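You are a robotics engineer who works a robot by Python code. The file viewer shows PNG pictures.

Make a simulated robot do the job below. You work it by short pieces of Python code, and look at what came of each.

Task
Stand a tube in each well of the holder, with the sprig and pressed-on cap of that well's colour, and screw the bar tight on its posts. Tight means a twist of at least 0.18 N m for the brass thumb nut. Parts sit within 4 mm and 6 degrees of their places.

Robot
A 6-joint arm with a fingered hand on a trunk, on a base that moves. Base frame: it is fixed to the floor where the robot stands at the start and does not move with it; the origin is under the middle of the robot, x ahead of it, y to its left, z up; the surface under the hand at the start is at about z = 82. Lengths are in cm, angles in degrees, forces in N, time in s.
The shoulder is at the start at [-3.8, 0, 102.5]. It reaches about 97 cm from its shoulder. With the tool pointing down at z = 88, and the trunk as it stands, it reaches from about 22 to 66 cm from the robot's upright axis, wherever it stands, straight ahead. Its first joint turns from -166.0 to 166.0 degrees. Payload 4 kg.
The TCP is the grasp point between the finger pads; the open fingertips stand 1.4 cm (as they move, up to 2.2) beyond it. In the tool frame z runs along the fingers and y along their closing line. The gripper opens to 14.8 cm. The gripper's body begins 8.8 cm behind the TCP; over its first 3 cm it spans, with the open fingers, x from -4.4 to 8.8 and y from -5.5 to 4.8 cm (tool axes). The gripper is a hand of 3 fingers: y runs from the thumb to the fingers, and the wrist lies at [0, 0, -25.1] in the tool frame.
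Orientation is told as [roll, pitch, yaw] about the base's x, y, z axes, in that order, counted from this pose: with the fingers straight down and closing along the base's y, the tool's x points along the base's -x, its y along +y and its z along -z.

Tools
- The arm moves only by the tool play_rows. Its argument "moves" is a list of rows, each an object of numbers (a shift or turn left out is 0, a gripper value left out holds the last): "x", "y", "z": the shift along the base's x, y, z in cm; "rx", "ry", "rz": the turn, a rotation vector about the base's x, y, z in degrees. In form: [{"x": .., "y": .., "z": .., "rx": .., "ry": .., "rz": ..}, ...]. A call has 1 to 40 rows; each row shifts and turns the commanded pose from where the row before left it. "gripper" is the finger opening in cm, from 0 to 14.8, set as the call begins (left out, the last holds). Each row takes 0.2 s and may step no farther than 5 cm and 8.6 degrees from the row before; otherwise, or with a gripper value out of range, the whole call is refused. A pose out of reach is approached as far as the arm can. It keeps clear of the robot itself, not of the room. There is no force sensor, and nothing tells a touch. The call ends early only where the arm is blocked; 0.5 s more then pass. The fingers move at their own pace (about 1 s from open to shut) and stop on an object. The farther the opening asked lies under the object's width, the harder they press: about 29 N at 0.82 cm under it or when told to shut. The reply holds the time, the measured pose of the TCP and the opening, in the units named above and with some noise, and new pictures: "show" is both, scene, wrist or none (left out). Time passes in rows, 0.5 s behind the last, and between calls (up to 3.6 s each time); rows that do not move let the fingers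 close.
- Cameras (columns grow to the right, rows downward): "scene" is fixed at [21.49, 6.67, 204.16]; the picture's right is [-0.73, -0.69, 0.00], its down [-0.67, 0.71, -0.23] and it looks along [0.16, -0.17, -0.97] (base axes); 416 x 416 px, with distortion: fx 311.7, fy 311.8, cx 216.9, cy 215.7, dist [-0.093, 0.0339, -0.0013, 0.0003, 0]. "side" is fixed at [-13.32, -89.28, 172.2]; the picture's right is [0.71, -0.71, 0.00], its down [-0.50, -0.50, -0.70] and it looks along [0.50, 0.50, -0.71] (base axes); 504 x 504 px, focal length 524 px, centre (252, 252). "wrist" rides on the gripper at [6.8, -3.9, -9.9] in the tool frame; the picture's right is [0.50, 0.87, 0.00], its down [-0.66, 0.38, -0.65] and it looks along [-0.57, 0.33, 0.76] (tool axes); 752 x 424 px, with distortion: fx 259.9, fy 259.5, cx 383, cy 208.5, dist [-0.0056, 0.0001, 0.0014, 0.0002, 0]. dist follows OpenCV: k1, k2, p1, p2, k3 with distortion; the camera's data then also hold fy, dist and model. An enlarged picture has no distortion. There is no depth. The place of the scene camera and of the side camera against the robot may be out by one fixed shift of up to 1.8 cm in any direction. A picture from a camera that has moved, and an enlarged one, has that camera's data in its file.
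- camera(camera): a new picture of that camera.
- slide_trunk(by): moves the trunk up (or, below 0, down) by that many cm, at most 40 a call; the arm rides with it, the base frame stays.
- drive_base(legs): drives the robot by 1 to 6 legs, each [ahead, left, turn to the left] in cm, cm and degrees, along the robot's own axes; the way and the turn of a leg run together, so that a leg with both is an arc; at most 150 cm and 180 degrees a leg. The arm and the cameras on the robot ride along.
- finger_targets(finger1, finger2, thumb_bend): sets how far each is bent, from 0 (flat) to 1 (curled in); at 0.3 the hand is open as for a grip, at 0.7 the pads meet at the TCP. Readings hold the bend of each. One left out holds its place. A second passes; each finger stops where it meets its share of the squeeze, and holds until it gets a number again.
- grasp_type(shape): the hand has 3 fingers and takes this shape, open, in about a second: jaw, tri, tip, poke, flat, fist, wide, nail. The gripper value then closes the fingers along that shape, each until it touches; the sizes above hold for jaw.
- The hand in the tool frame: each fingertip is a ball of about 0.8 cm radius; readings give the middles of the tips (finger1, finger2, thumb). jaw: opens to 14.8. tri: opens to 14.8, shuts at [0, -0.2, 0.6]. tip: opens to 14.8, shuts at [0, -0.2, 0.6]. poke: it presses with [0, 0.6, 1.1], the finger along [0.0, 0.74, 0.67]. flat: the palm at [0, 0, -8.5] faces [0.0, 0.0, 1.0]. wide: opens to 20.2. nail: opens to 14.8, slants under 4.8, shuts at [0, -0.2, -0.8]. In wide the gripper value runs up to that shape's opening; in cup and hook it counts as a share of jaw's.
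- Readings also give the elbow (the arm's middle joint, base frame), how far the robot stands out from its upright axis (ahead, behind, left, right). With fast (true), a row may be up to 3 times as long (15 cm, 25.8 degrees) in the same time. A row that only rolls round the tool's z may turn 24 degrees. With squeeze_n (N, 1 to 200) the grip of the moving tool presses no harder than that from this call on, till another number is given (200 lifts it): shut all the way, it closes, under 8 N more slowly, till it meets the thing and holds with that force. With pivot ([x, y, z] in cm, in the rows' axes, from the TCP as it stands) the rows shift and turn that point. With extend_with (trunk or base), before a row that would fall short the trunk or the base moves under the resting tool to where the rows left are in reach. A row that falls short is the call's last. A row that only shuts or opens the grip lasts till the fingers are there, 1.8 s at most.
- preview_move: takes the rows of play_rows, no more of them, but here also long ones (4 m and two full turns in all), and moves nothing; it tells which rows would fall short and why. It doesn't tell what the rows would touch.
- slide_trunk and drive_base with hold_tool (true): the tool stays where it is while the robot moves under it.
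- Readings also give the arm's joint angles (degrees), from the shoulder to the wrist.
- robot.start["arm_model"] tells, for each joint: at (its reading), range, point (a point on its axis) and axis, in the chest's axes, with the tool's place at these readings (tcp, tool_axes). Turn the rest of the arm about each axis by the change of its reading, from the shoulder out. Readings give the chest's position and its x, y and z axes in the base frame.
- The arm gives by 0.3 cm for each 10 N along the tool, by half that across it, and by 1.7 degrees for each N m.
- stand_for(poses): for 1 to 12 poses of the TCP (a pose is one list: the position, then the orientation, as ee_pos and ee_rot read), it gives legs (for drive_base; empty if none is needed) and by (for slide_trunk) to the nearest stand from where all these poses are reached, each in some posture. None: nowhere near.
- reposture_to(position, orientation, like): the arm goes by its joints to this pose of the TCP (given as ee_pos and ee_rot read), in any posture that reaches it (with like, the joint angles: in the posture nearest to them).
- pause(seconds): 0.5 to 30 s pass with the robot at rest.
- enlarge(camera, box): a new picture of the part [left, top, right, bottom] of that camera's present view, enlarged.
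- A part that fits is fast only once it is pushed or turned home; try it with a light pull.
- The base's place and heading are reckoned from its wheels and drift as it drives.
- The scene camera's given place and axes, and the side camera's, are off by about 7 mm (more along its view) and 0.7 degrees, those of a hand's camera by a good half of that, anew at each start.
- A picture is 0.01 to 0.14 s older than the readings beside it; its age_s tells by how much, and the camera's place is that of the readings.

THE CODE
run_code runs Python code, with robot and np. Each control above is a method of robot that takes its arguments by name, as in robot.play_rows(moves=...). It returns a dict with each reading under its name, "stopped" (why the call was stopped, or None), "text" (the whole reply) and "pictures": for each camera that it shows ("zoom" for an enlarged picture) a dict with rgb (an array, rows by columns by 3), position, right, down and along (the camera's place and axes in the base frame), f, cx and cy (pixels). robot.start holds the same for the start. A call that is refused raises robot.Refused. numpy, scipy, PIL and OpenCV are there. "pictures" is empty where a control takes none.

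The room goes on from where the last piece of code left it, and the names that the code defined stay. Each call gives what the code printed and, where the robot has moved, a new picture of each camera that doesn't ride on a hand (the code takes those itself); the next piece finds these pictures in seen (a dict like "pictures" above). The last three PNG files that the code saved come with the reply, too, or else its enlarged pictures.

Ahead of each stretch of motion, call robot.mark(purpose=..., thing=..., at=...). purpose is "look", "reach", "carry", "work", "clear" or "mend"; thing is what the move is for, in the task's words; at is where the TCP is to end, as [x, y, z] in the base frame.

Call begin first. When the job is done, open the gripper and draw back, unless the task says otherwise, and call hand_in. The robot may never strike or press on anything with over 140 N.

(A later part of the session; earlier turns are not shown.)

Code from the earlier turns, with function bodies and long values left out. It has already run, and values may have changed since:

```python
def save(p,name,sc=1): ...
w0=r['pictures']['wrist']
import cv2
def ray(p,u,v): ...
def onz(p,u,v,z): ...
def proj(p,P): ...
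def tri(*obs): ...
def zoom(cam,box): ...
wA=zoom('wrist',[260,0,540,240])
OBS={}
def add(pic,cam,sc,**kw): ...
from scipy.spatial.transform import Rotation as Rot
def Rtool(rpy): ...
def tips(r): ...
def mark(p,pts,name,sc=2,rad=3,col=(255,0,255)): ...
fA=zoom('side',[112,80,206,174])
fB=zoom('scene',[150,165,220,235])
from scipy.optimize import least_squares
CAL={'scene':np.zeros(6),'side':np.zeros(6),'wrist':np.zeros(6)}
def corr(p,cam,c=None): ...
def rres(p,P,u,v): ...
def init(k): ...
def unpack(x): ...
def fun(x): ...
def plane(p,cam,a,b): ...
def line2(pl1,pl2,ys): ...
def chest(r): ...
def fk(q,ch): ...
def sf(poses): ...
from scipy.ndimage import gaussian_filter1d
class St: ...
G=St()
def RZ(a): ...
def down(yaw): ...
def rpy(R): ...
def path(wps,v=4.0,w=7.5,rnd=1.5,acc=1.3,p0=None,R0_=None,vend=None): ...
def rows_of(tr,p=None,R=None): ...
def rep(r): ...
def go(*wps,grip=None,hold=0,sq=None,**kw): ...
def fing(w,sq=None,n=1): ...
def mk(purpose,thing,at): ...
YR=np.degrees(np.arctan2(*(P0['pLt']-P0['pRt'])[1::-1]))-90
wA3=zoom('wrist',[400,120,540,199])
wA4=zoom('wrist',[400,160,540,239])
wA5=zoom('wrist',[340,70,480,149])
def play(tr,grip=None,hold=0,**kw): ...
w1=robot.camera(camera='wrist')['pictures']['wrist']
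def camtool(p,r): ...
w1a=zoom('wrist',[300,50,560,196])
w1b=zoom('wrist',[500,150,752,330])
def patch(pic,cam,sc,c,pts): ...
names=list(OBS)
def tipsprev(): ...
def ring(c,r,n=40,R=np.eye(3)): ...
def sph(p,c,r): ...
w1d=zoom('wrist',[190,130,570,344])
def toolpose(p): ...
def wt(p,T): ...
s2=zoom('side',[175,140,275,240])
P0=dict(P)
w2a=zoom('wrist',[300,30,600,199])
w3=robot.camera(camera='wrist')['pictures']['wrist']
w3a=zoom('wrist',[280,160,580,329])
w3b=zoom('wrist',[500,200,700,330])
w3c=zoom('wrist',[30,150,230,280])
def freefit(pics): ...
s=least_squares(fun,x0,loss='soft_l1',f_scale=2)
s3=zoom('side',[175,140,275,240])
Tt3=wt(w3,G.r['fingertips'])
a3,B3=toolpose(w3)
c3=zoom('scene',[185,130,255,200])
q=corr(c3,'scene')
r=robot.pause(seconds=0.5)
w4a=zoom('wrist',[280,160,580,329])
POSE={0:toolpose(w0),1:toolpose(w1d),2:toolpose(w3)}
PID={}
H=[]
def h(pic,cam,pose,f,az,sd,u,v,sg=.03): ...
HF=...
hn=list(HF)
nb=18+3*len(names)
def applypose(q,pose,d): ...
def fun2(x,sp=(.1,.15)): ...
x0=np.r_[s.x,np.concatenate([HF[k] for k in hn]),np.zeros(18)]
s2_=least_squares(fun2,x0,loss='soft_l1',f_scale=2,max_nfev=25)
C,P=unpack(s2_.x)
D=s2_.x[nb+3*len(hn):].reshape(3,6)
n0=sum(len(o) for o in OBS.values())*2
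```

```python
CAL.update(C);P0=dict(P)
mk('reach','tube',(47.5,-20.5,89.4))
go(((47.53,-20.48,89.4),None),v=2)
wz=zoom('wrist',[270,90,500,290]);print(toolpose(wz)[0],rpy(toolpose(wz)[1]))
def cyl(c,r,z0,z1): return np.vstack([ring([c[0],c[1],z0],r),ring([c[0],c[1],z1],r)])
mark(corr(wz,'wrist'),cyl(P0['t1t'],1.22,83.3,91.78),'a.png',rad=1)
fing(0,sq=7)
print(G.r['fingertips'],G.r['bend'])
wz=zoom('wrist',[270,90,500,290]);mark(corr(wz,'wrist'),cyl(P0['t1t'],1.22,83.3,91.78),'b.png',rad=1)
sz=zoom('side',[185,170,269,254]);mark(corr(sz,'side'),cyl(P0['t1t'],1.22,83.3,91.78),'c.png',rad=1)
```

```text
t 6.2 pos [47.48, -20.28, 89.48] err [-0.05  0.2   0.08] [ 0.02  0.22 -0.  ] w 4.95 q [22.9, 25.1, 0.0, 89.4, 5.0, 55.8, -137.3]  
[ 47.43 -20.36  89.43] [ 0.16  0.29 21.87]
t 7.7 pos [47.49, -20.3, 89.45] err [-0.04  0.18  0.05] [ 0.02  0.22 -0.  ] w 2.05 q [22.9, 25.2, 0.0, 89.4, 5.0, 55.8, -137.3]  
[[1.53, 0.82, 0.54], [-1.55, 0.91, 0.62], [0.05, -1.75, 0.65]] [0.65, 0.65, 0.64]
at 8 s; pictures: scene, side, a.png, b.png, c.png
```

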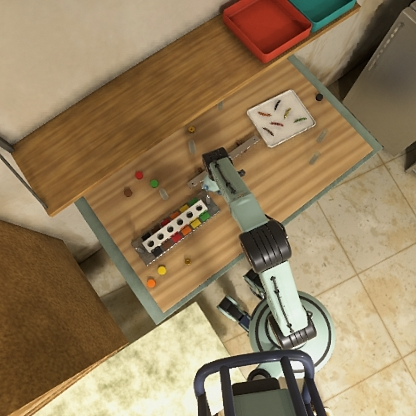

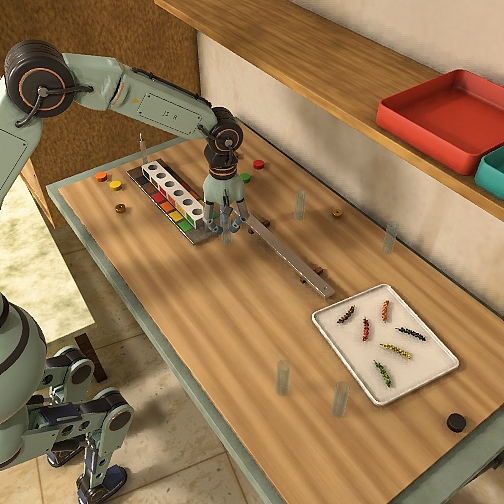

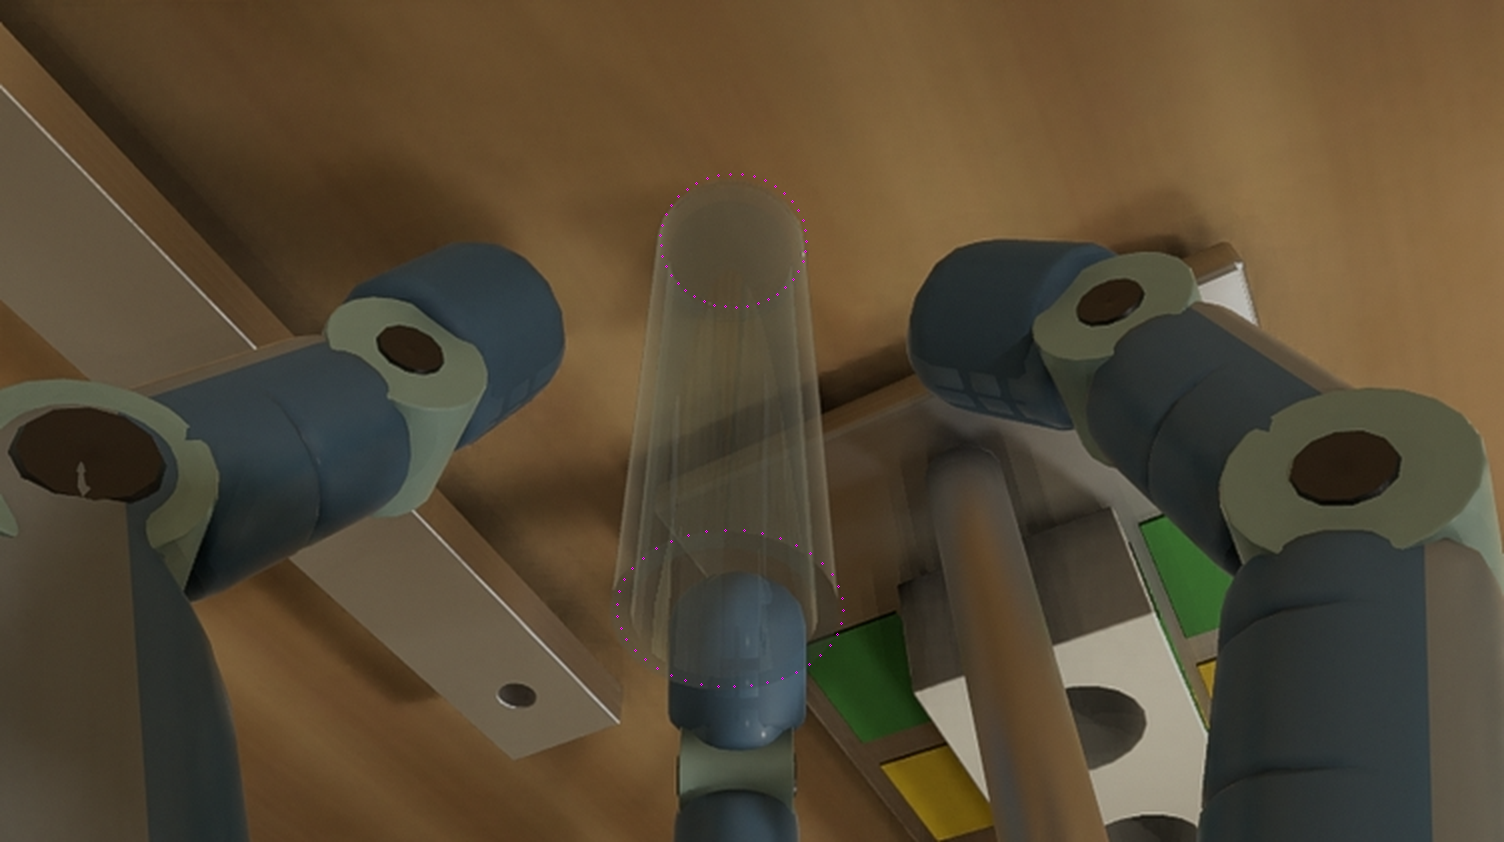

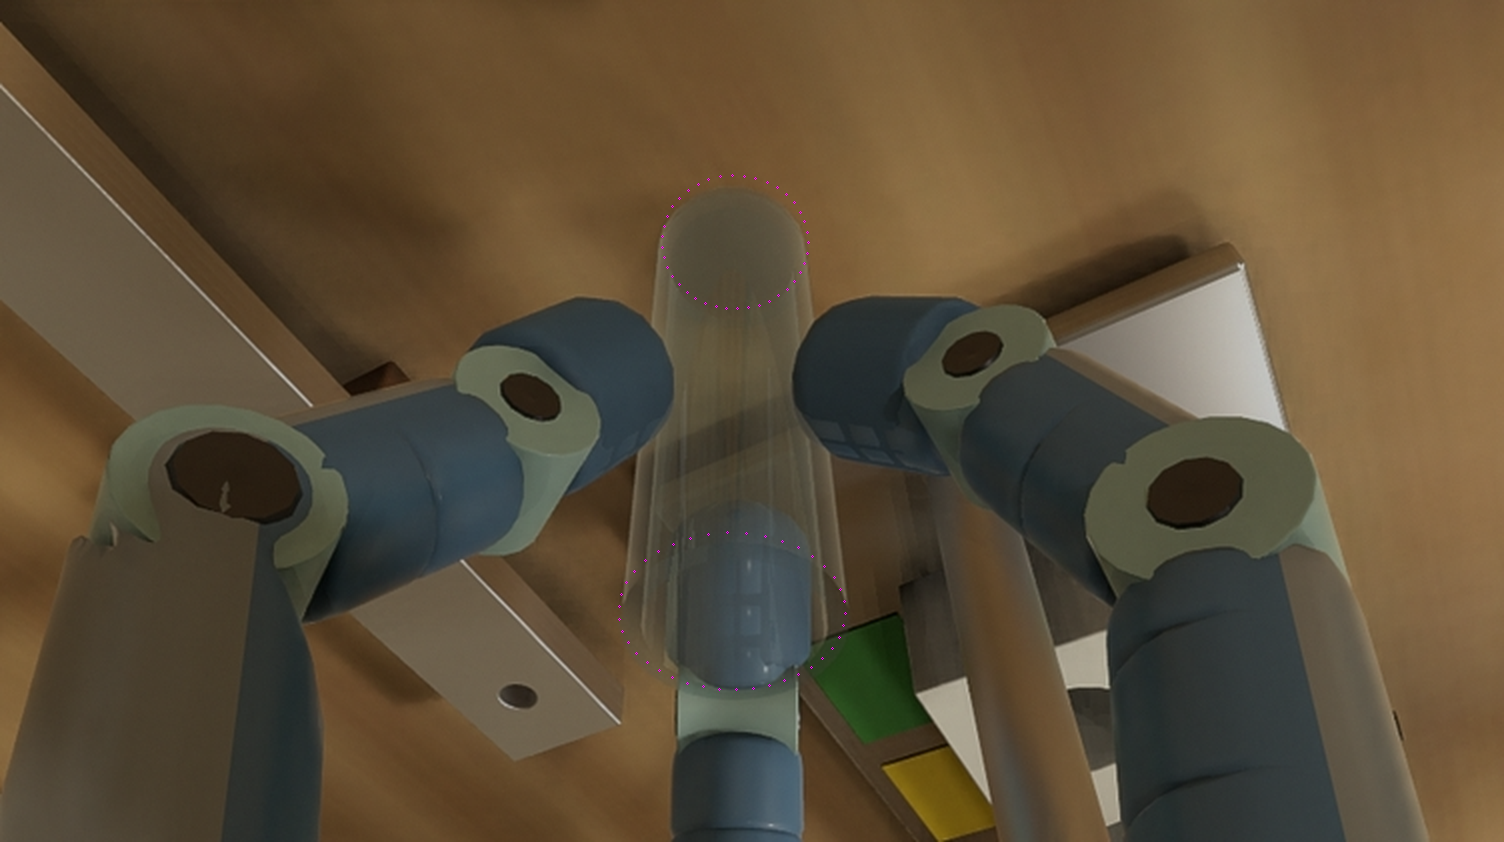

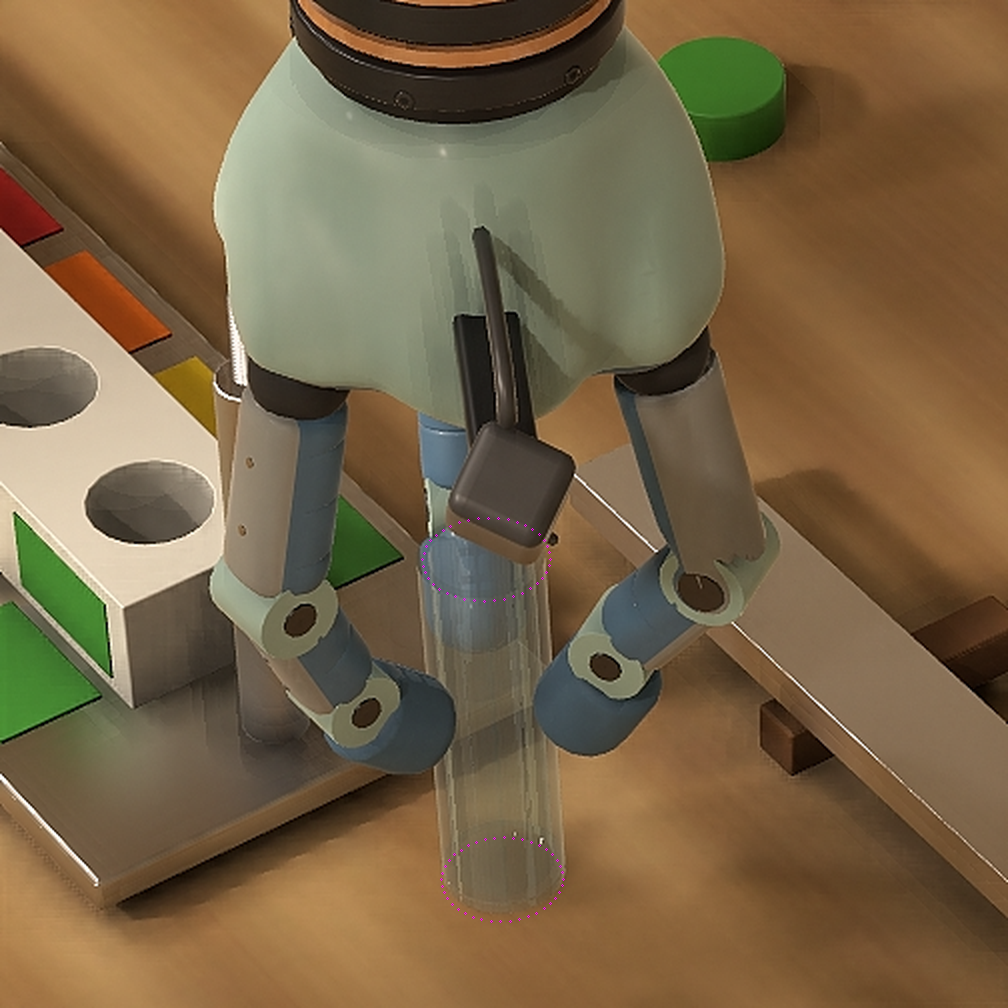

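```python
from scipy.ndimage import map_coordinates
def edgefit(q,fpts,x0,search=12,sign=0,iters=3,sig=1.0,thr=1.0,free=None):
    """fpts(x)-> (pts,pts_out): 3D edge points and points slightly outward; fits x to image edges"""
    im=cv2.GaussianBlur(q['rgb'].astype(np.float32),(0,0),sig);Hh,W=im.shape[:2];x=np.array(x0,float)
    for it in range(iters):
        A,B=fpts(x);a=proj(q,A);t=proj(q,B)-a;t/=np.linalg.norm(t,axis=1)[:,None];n=np.c_[t[:,1],-t[:,0]]
        sr=search if it==0 else max(3,search/(2*it));ss=np.arange(-sr,sr+.01,.25)
        S=a[:,None,:]+ss[None,:,None]*n[:,None,:]-.5
        ok=(S[...,0].min(1)>1)&(S[...,0].max(1)<W-2)&(S[...,1].min(1)>1)&(S[...,1].max(1)<Hh-2)
        V=np.stack([map_coordinates(im[...,c],[S[...,1],S[...,0]],order=1,mode='nearest') for c in range(3)],-1)
        g=np.gradient(V,axis=1)*4;g=np.linalg.norm(g,axis=2) if sign==0 else sign*g.sum(2)/1.73
        g=gaussian_filter1d(g,2,axis=1);j=g.argmax(1);w=g.max(1);ok&=(w>thr)&(j>0)&(j<len(ss)-1)
        E=a+ss[j][:,None]*n
        f=lambda y:(((proj(q,fpts(y)[0])-E)*n).sum(1))[ok]
        so=least_squares(f,x,loss='cauchy',f_scale=.7);x=so.x
    return x,float(np.median(np.abs(so.fun))),float((np.abs(so.fun)<1).sum()/len(a)),E[ok]
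def arc(c,r,a0=0,a1=360,n=60):
    a=np.radians(np.linspace(a0,a1,n,endpoint=False));f=lambda a:np.array(c)+r*np.c_[np.cos(a),np.sin(a),0*a]
    return f(a),f(a+.01)
def fitcirc(q,c,r,a0=0,a1=360,fr=False,**kw):
    if fr: x,e,fr_,E=edgefit(q,lambda x:arc([x[0],x[1],c[2]],x[2],a0,a1),[c[0],c[1],r],**kw)
    else: x,e,fr_,E=edgefit(q,lambda x:arc([x[0],x[1],c[2]],r,a0,a1),[c[0],c[1]],**kw)
    return x,round(e,2),round(fr_,2)
for k in ['wK','wB','wR']: print(k,fitcirc(corr(wA3,'wrist'),P0[k],1.3,fr=True),P0[k])
for k in ['wO','wY']: print(k,fitcirc(corr(wA5,'wrist'),P0[k],1.3,fr=True),P0[k])
a,B=toolpose(wz);tb=B.T@(np.array([47.44,-20.45,83.35])-a);print('bottom in tool',tb)
wk=P0['wK'];mk('carry','tube',(wk[0],wk[1],90.6))
go(((47.5,-20.4,103.5),down(15)),((wk[0]-0.5,wk[1]-5,103.5),down(YR)),((wk[0],wk[1],99),None),((wk[0],wk[1],94.1),None,2),rnd=1.5,hold=1)
wz=zoom('wrist',[270,60,500,260]);print(toolpose(wz)[0],rpy(toolpose(wz)[1]),G.r['fingertips'])
q=corr(wz,'wrist');a,B=toolpose(wz);print(a+B@tb)
mark(q,np.vstack([ring(P0[k],1.3) for k in('wK','wB')]+[ring(a+B@tb,1.22)]),'a.png',rad=1)
sz=zoom('side',[115,120,199,204]);mark(corr(sz,'side'),np.vstack([ring(P0[k],1.3) for k in('wK','wB')]+[ring(a+B@tb,1.22)]),'b.png',rad=1)
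```

```text
wK (array([51.01, 12.3 ,  1.31]), 0.22, 1.0) [50.95 12.21 87.34]
wB (array([50.26,  7.78,  1.31]), 0.21, 1.0) [50.2   7.7  87.34]
wR (array([49.52,  3.26,  1.31]), 0.23, 1.0) [49.45  3.17 87.34]
wO (array([48.77, -1.26,  1.31]), 0.23, 1.0) [48.73 -1.34 87.33]
wY (array([48.02, -5.78,  1.31]), 0.19, 1.0) [47.99 -5.85 87.34]
bottom in tool [-0.   -0.08  6.05]
t 11.7 pos [50.96, 12.44, 93.84] err [ 0.01  0.23 -0.26] [ 0.03  0.2  -0.07] w 2.06 q [-13.7, 23.0, 0.0, 84.2, -2.8, 62.6, -65.9]  
[50.82 12.25 93.8 ] [-0.09  0.29 -9.38] [[1.34, 0.82, 0.58], [-1.72, 0.83, 0.58], [0.05, -1.75, 0.65]]
[50.77 12.16 87.75]
at 12 s; pictures: scene, side, a.png, b.png
```

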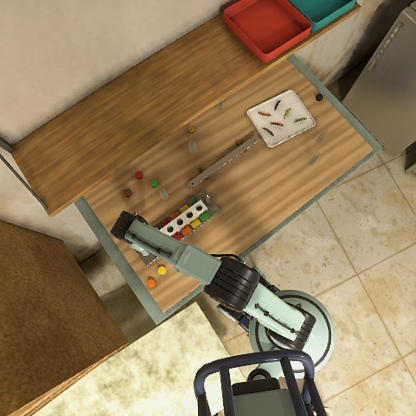

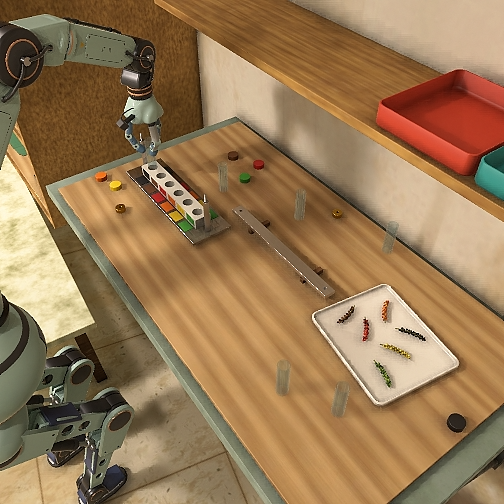

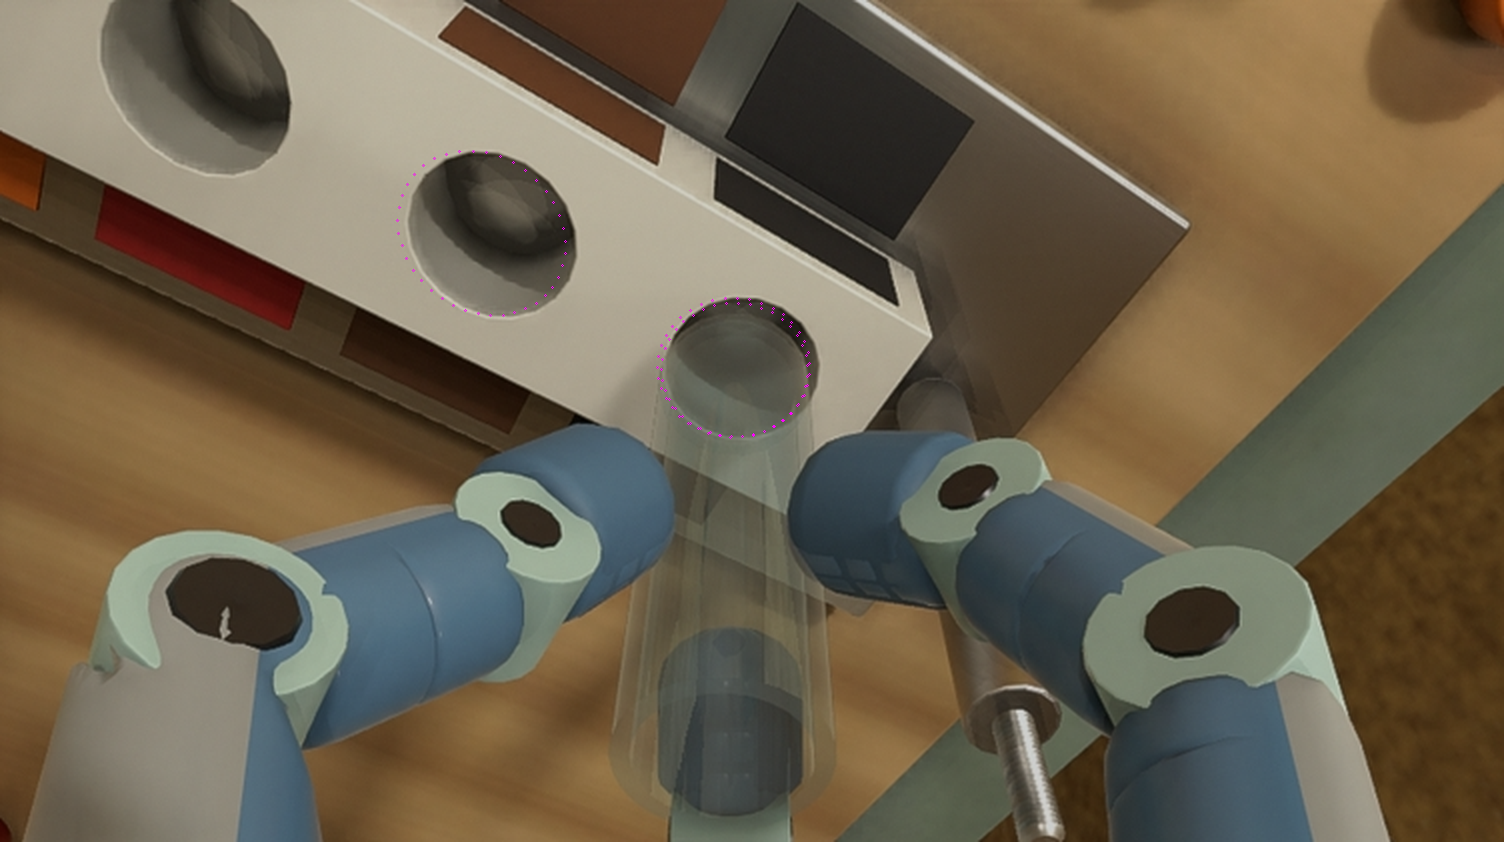

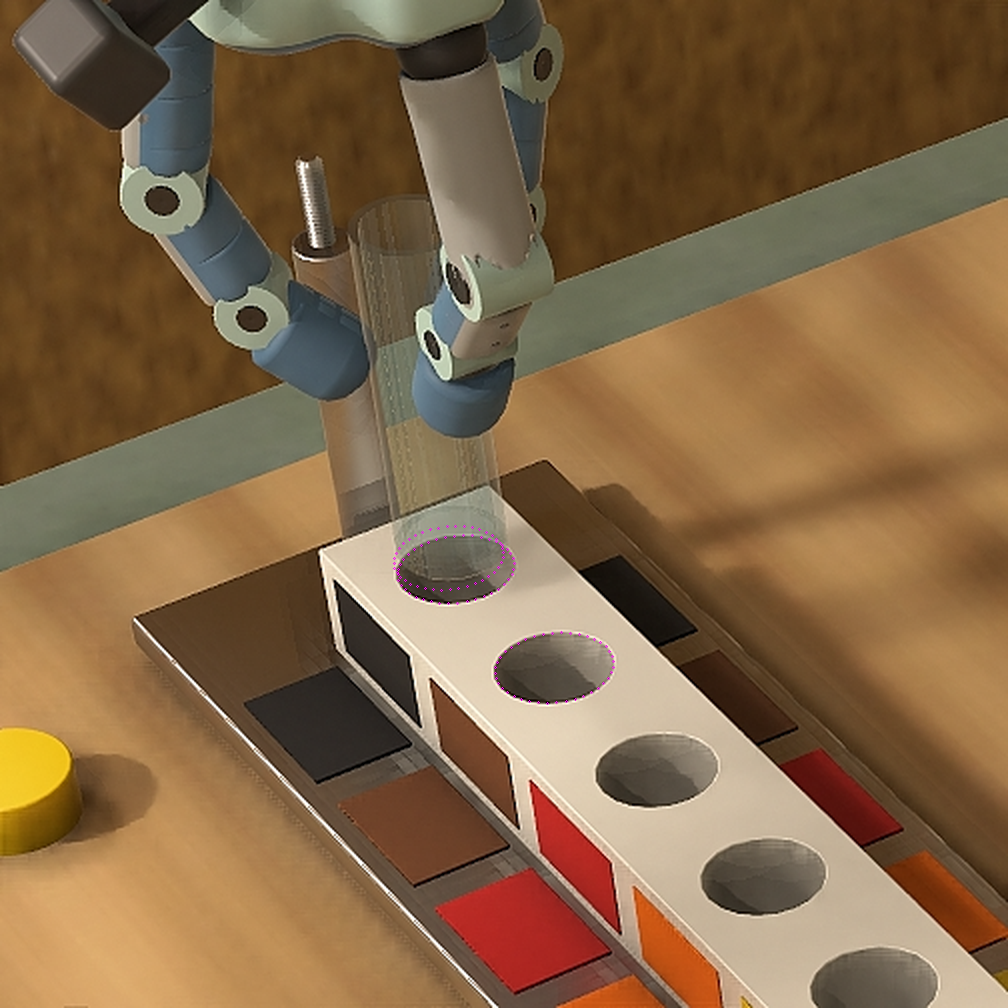

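```python
for k in ['wK','wB','wR']: print(k,fitcirc(q,P0[k],1.31,fr=True),P0[k])
def sil(q,c0,c1,r,t0=0,t1=1,n=30):
    c0=np.array(c0);c1=np.array(c1);ax=(c1-c0)/np.linalg.norm(c1-c0);d=q['position']-c0;d=d-ax*(d@ax);L=np.linalg.norm(d);d/=L;e=np.cross(ax,d)
    t=np.linspace(t0,t1,n)[:,None];cs=r/L;sn=np.sqrt(1-cs*cs)
    A=np.vstack([c0+t*(c1-c0)+r*(cs*d+sg*sn*e) for sg in(1,-1)]);return A,A+.01*ax
def azim(q,c): d=q['position']-np.array(c);return np.degrees(np.arctan2(d[1],d[0]))
wz2=zoom('wrist',[320,110,446,181]);q2=corr(wz2,'wrist')
mark(q2,np.vstack([ring(a+B@tb,1.22)]),'a.png',rad=1)
wz3=zoom('wrist',[300,180,466,273]);q3=corr(wz3,'wrist')
mark(q3,np.vstack([ring(a+B@(tb-[0,0,8.43]),1.22)]),'b.png',rad=1)
```

```text
wK (array([50.89, 12.34,  1.3 ]), 0.22, 0.98) [50.95 12.21 87.34]
wB (array([50.15,  7.86,  1.3 ]), 0.24, 1.0) [50.2   7.7  87.34]
wR (array([49.42,  3.4 ,  1.3 ]), 0.24, 0.77) [49.45  3.17 87.34]
at 12 s; pictures: a.png, b.png
```

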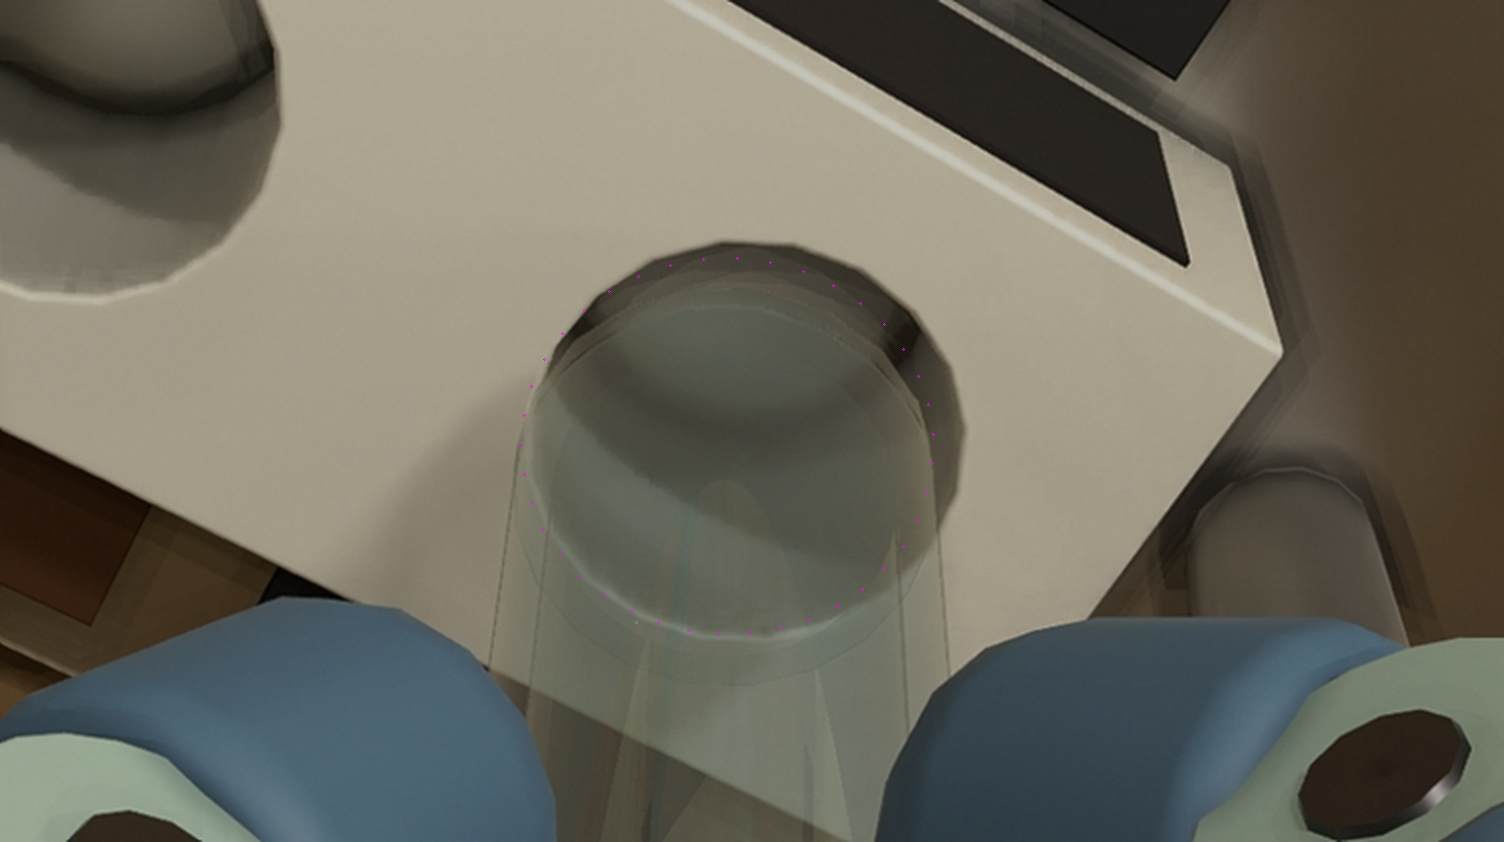

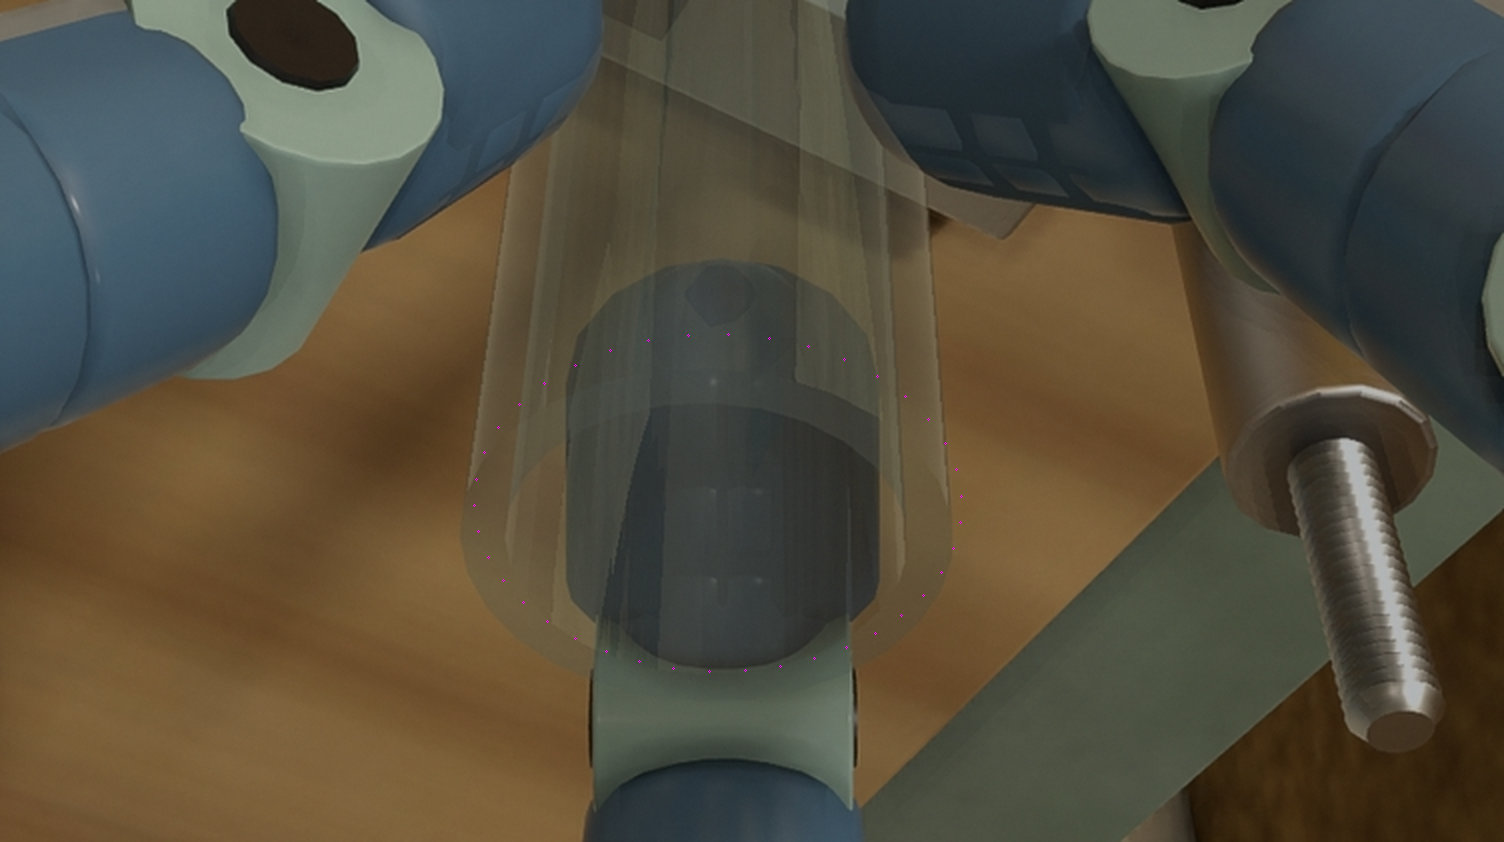

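```python
go((G.p+[0.13,0.17,-0.3],None),v=.5)
def chk(k,tb,name='a.png'):
    wz=zoom('wrist',[320,110,446,181]);q=corr(wz,'wrist');a,B=toolpose(wz);f=fitcirc(q,P0[k],1.31,search=30)
    print('tool',a,rpy(B),'well',f,'foot',a+B@tb)
    mark(q,np.vstack([ring(a+B@tb,1.22)]),name,rad=1);return q,a,B
tb=np.array([-0.04,-0.07,5.82])
q,a,B=chk('wK',tb)
```

```text
t 12.4 pos [51.12, 12.58, 93.58] err [ 0.04  0.2  -0.22] [ 0.03  0.2  -0.07] w 2.1 q [-13.8, 23.4, 0.0, 83.9, -2.9, 62.5, -65.8]  
tool [51.02 12.42 93.63] [-0.25  0.26 -9.41] well (array([50.96, 12.36]), 0.49, 0.87) foot [51.02 12.32 87.81]
at 12 s; pictures: scene, side, a.png
```

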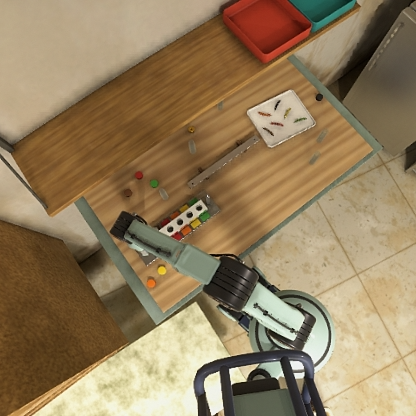

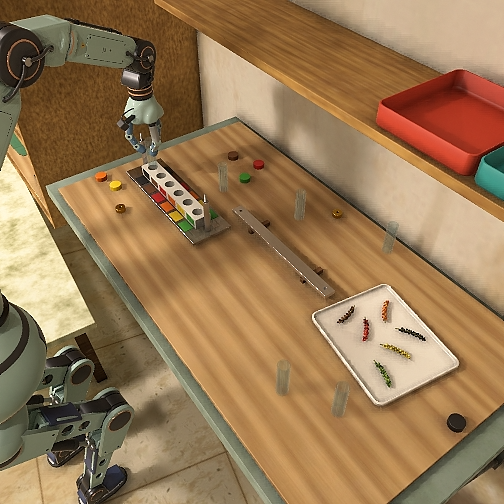

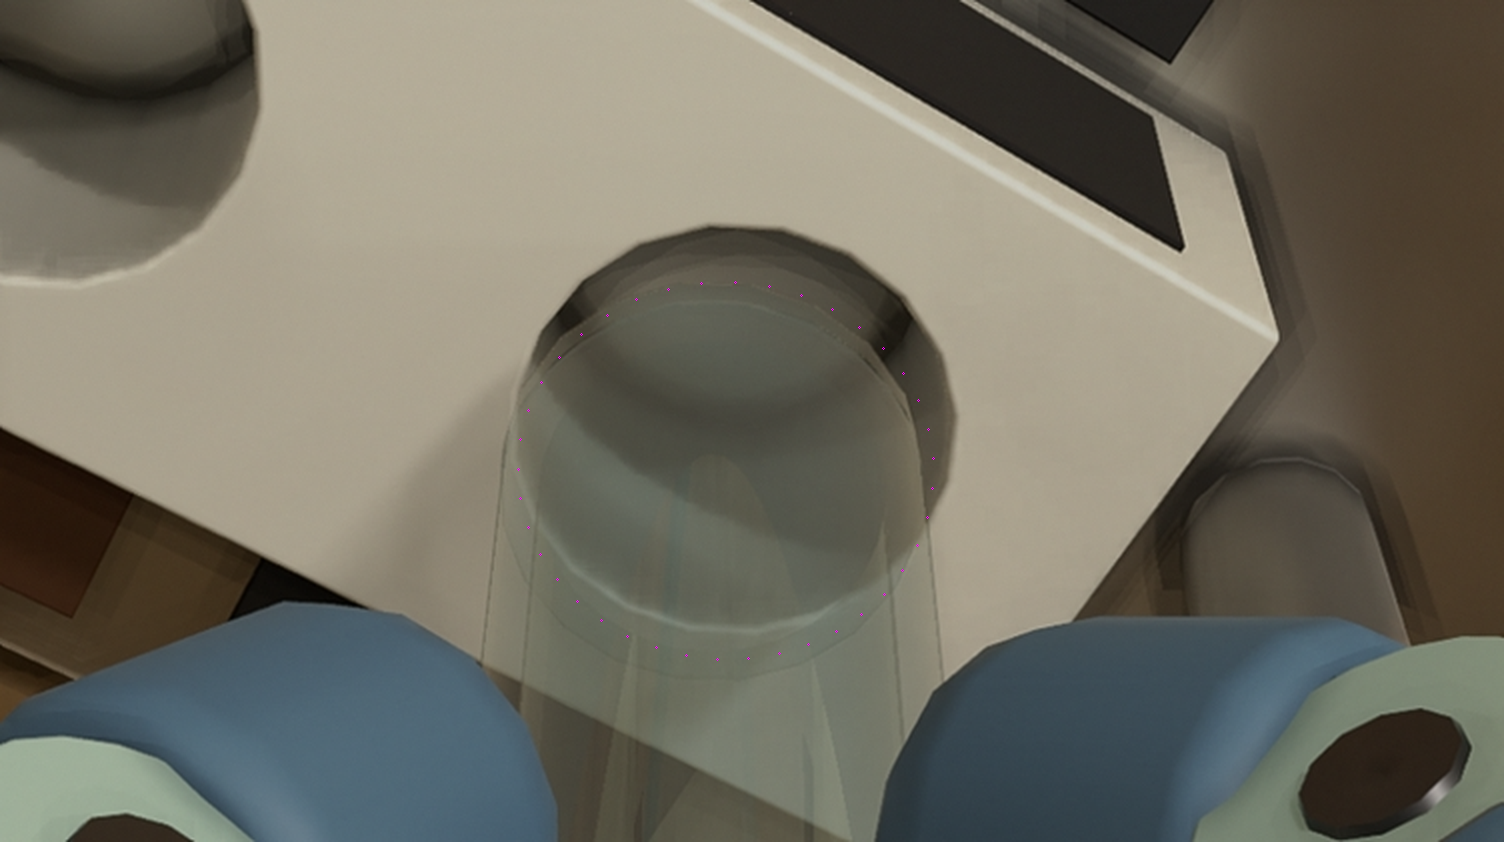

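```python
go((G.p+[-0.06,0.10,-0.1],None),(G.p+[-0.06,0.10,-1.2],None),v=.4,rnd=0)
print(G.r['fingertips'])
q,a,B=chk('wK',tb)
sz=zoom('side',[115,120,199,204]);save(sz,'b.png',2)
```

```text
t 13.6 pos [51.03, 12.6, 92.53] err [ 0.01  0.12 -0.07] [ 0.03  0.2  -0.07] w 2.11 q [-13.8, 24.0, 0.0, 84.7, -2.9, 61.0, -65.7]  
[[1.34, 0.82, 0.58], [-1.69, 0.89, 0.63], [-0.09, -1.77, 0.5]]
tool [50.94 12.35 92.63] [-0.01  0.35 -9.33] well (array([50.88, 12.3 ]), 0.47, 0.78) foot [50.93 12.28 86.81]
at 14 s; pictures: scene, side, a.png, b.png
```

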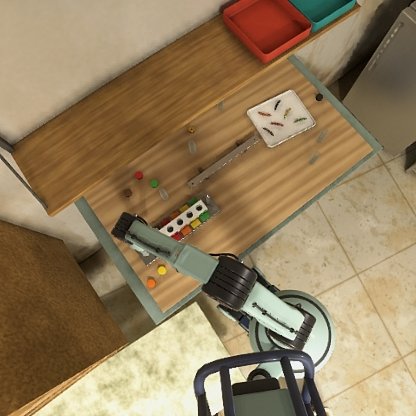

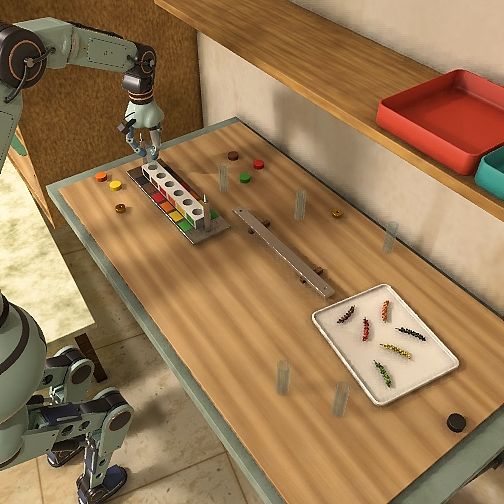

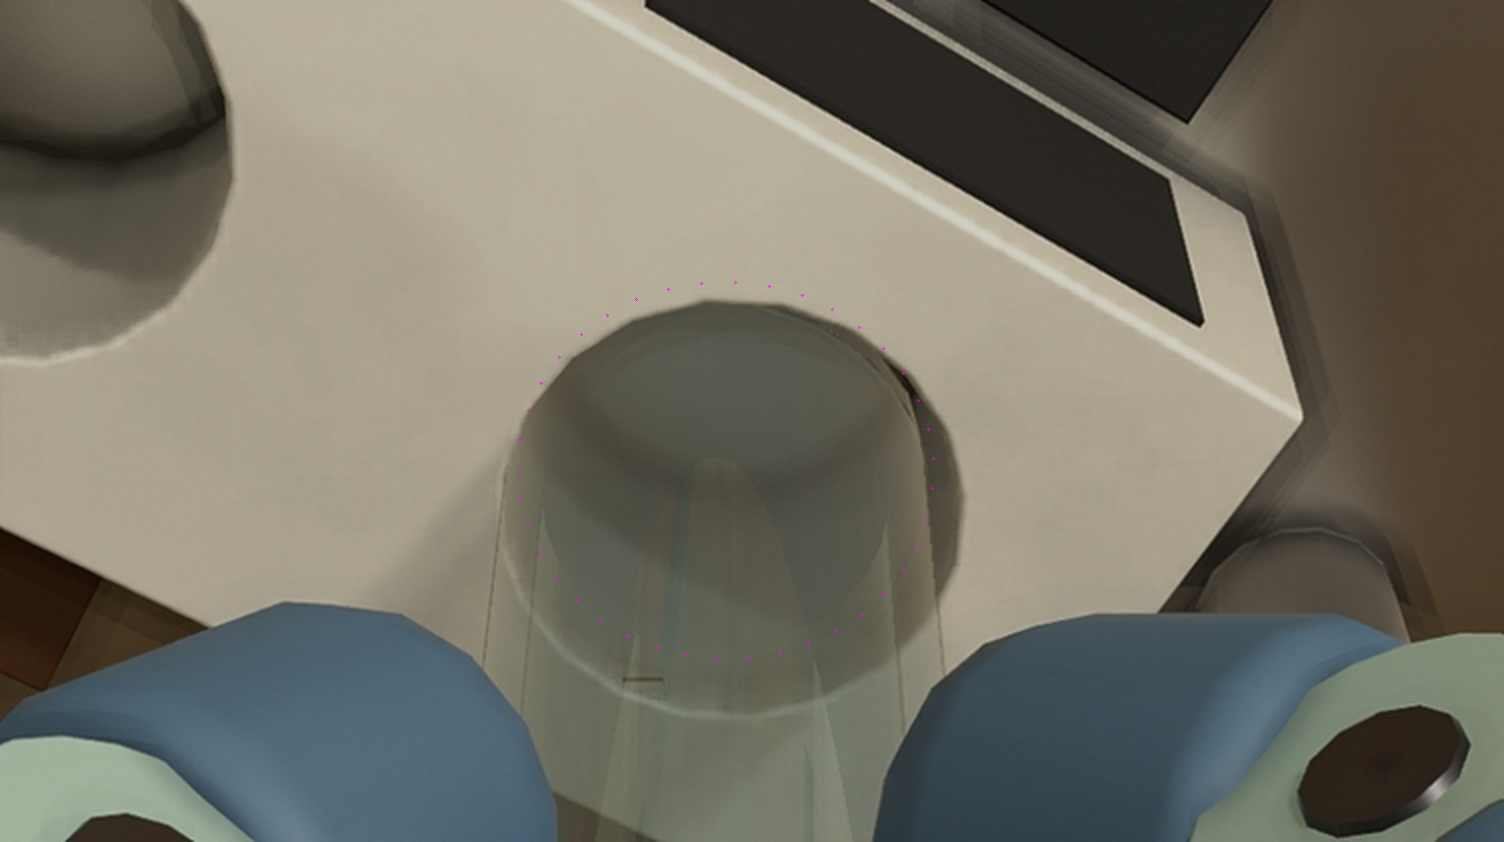

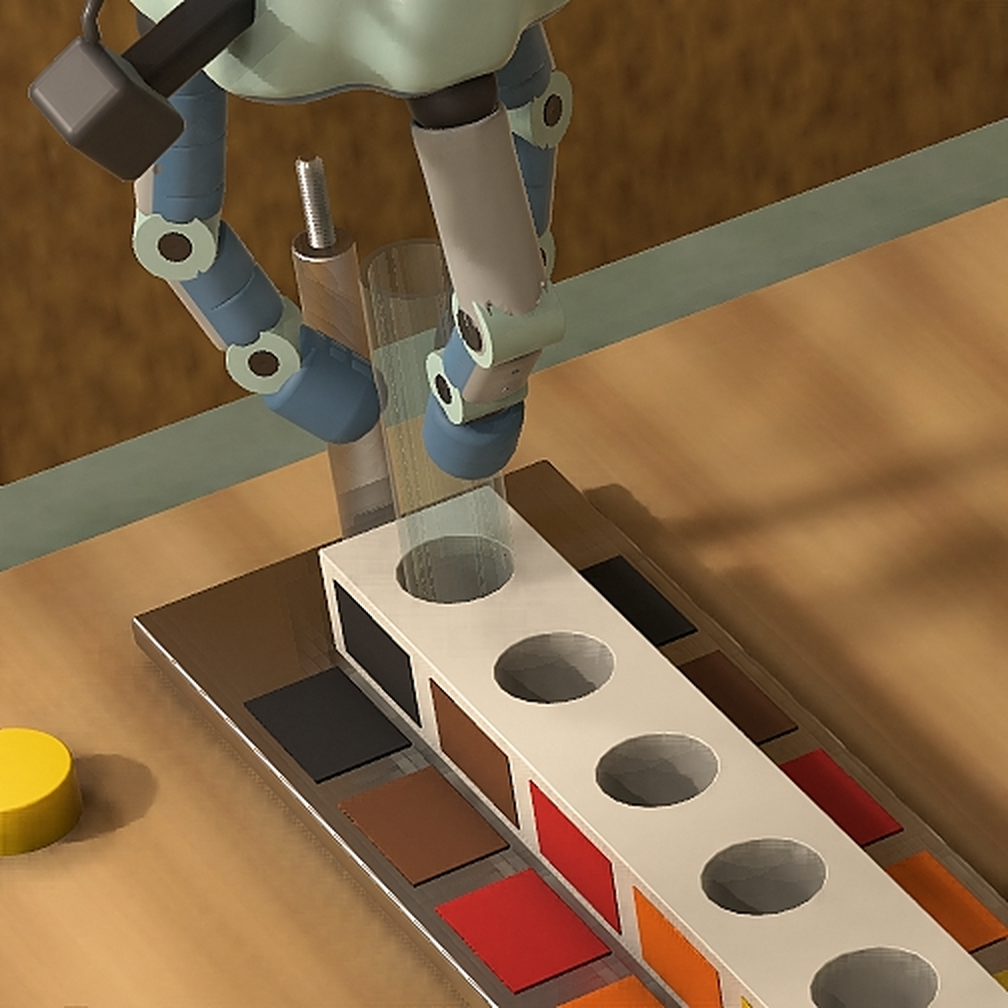

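```python
go((np.r_[G.p[:2]+[-0.02,0.04],90.8],None),v=.8)
wz=zoom('wrist',[270,100,500,300]);a,B=toolpose(wz);print(a)
mk('clear','tube',(G.p[0],G.p[1],97))
fing(4.6)
print(G.r['fingertips'])
wz=zoom('wrist',[270,100,500,300]);q=corr(wz,'wrist');mark(q,np.vstack([ring(P0['wK'],1.31),ring([*P0['wK'][:2],93.0],1.22)]),'a.png',rad=1)
sz=zoom('side',[115,120,199,204]);mark(corr(sz,'side'),ring([*P0['wK'][:2],93.0],1.22),'b.png',rad=1)
```

```text
t 14.7 pos [50.94, 12.51, 90.63] err [-0.06 -0.01 -0.17] [ 0.05  0.3  -0.07] w 2.13 q [-13.8, 25.3, 0.0, 85.8, -3.0, 58.7, -65.5]  
[50.98 12.65 90.79]
t 15.8 pos [50.96, 12.51, 90.66] err [-0.04 -0.01 -0.14] [ 0.03  0.2  -0.07] w 4.58 q [-13.8, 25.3, 0.0, 85.8, -3.0, 58.7, -65.5]  
[[2.65, 1.56, 0.6], [-2.7, 1.49, 0.56], [0.0, -3.08, 0.56]]
at 16 s; pictures: scene, side, a.png, b.png
```

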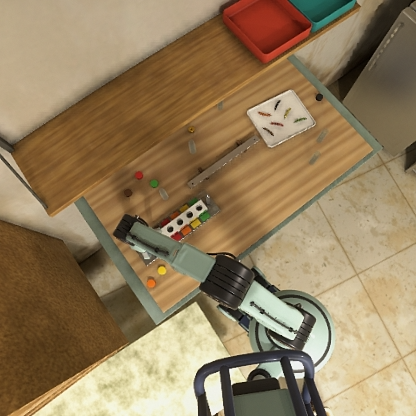

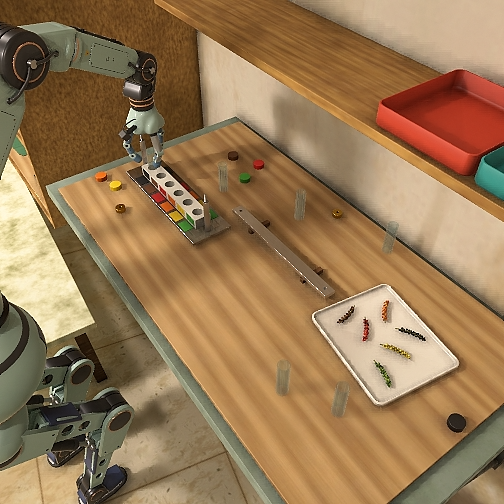

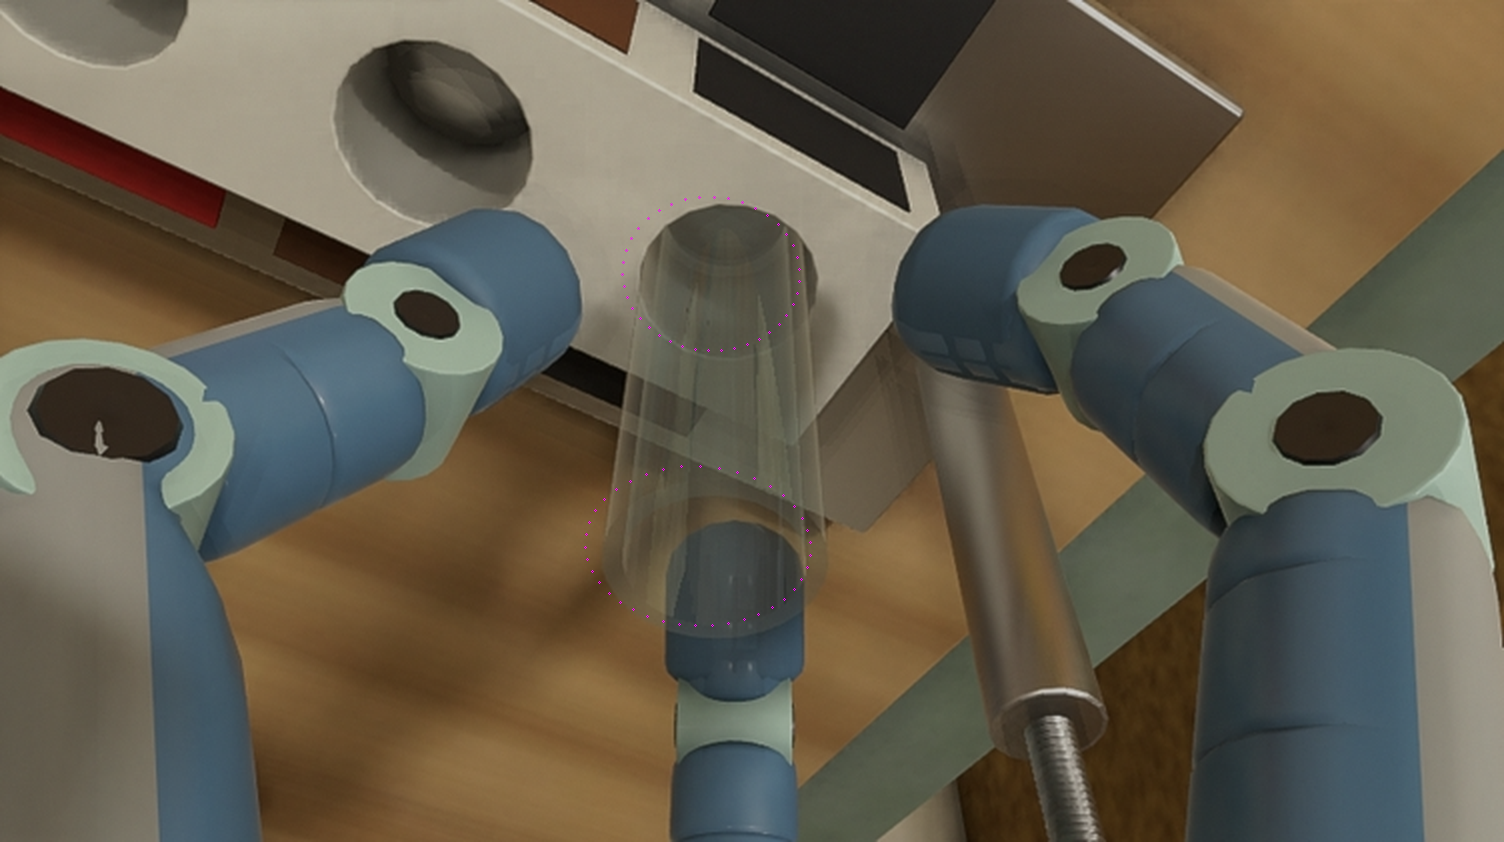

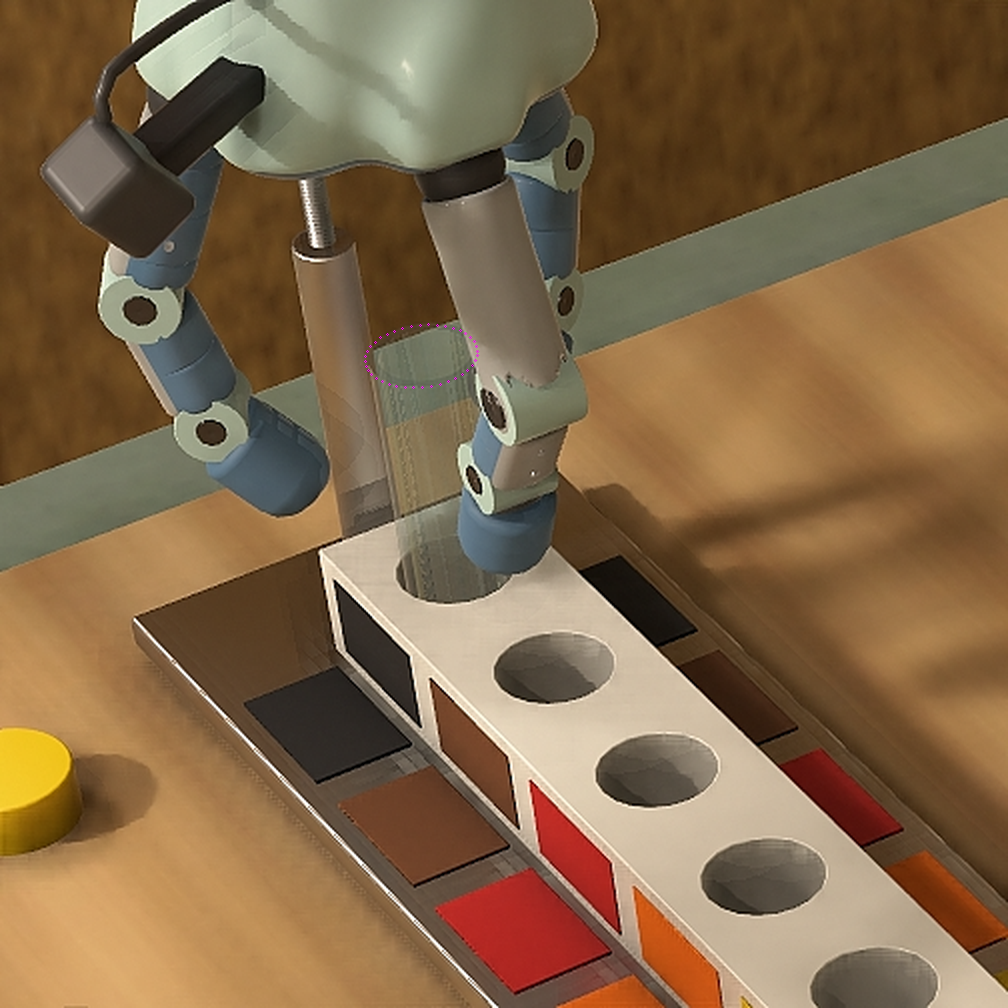

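```python
pa=corr(zoom('side',[250,40,400,190]),'side');pb=corr(zoom('side',[380,130,504,254]),'side');pc=corr(zoom('scene',[170,50,290,170]),'scene');pd=corr(zoom('scene',[40,130,160,250]),'scene')
def shl(x,z,ys): return np.c_[x[0]+np.tan(np.radians(x[1]))*ys,ys,0*ys+z]
ys=np.linspace(-70,35,40)
for p,n in((pa,'a'),(pc,'b'),(pd,'c')): mark(p,np.vstack([shl([62.4,9.3],122.5,ys),shl([62.4,9.3],124.3,ys)]),n+'.png',rad=2)
```

```text
at 16 s; pictures: a.png, b.png, c.png
```

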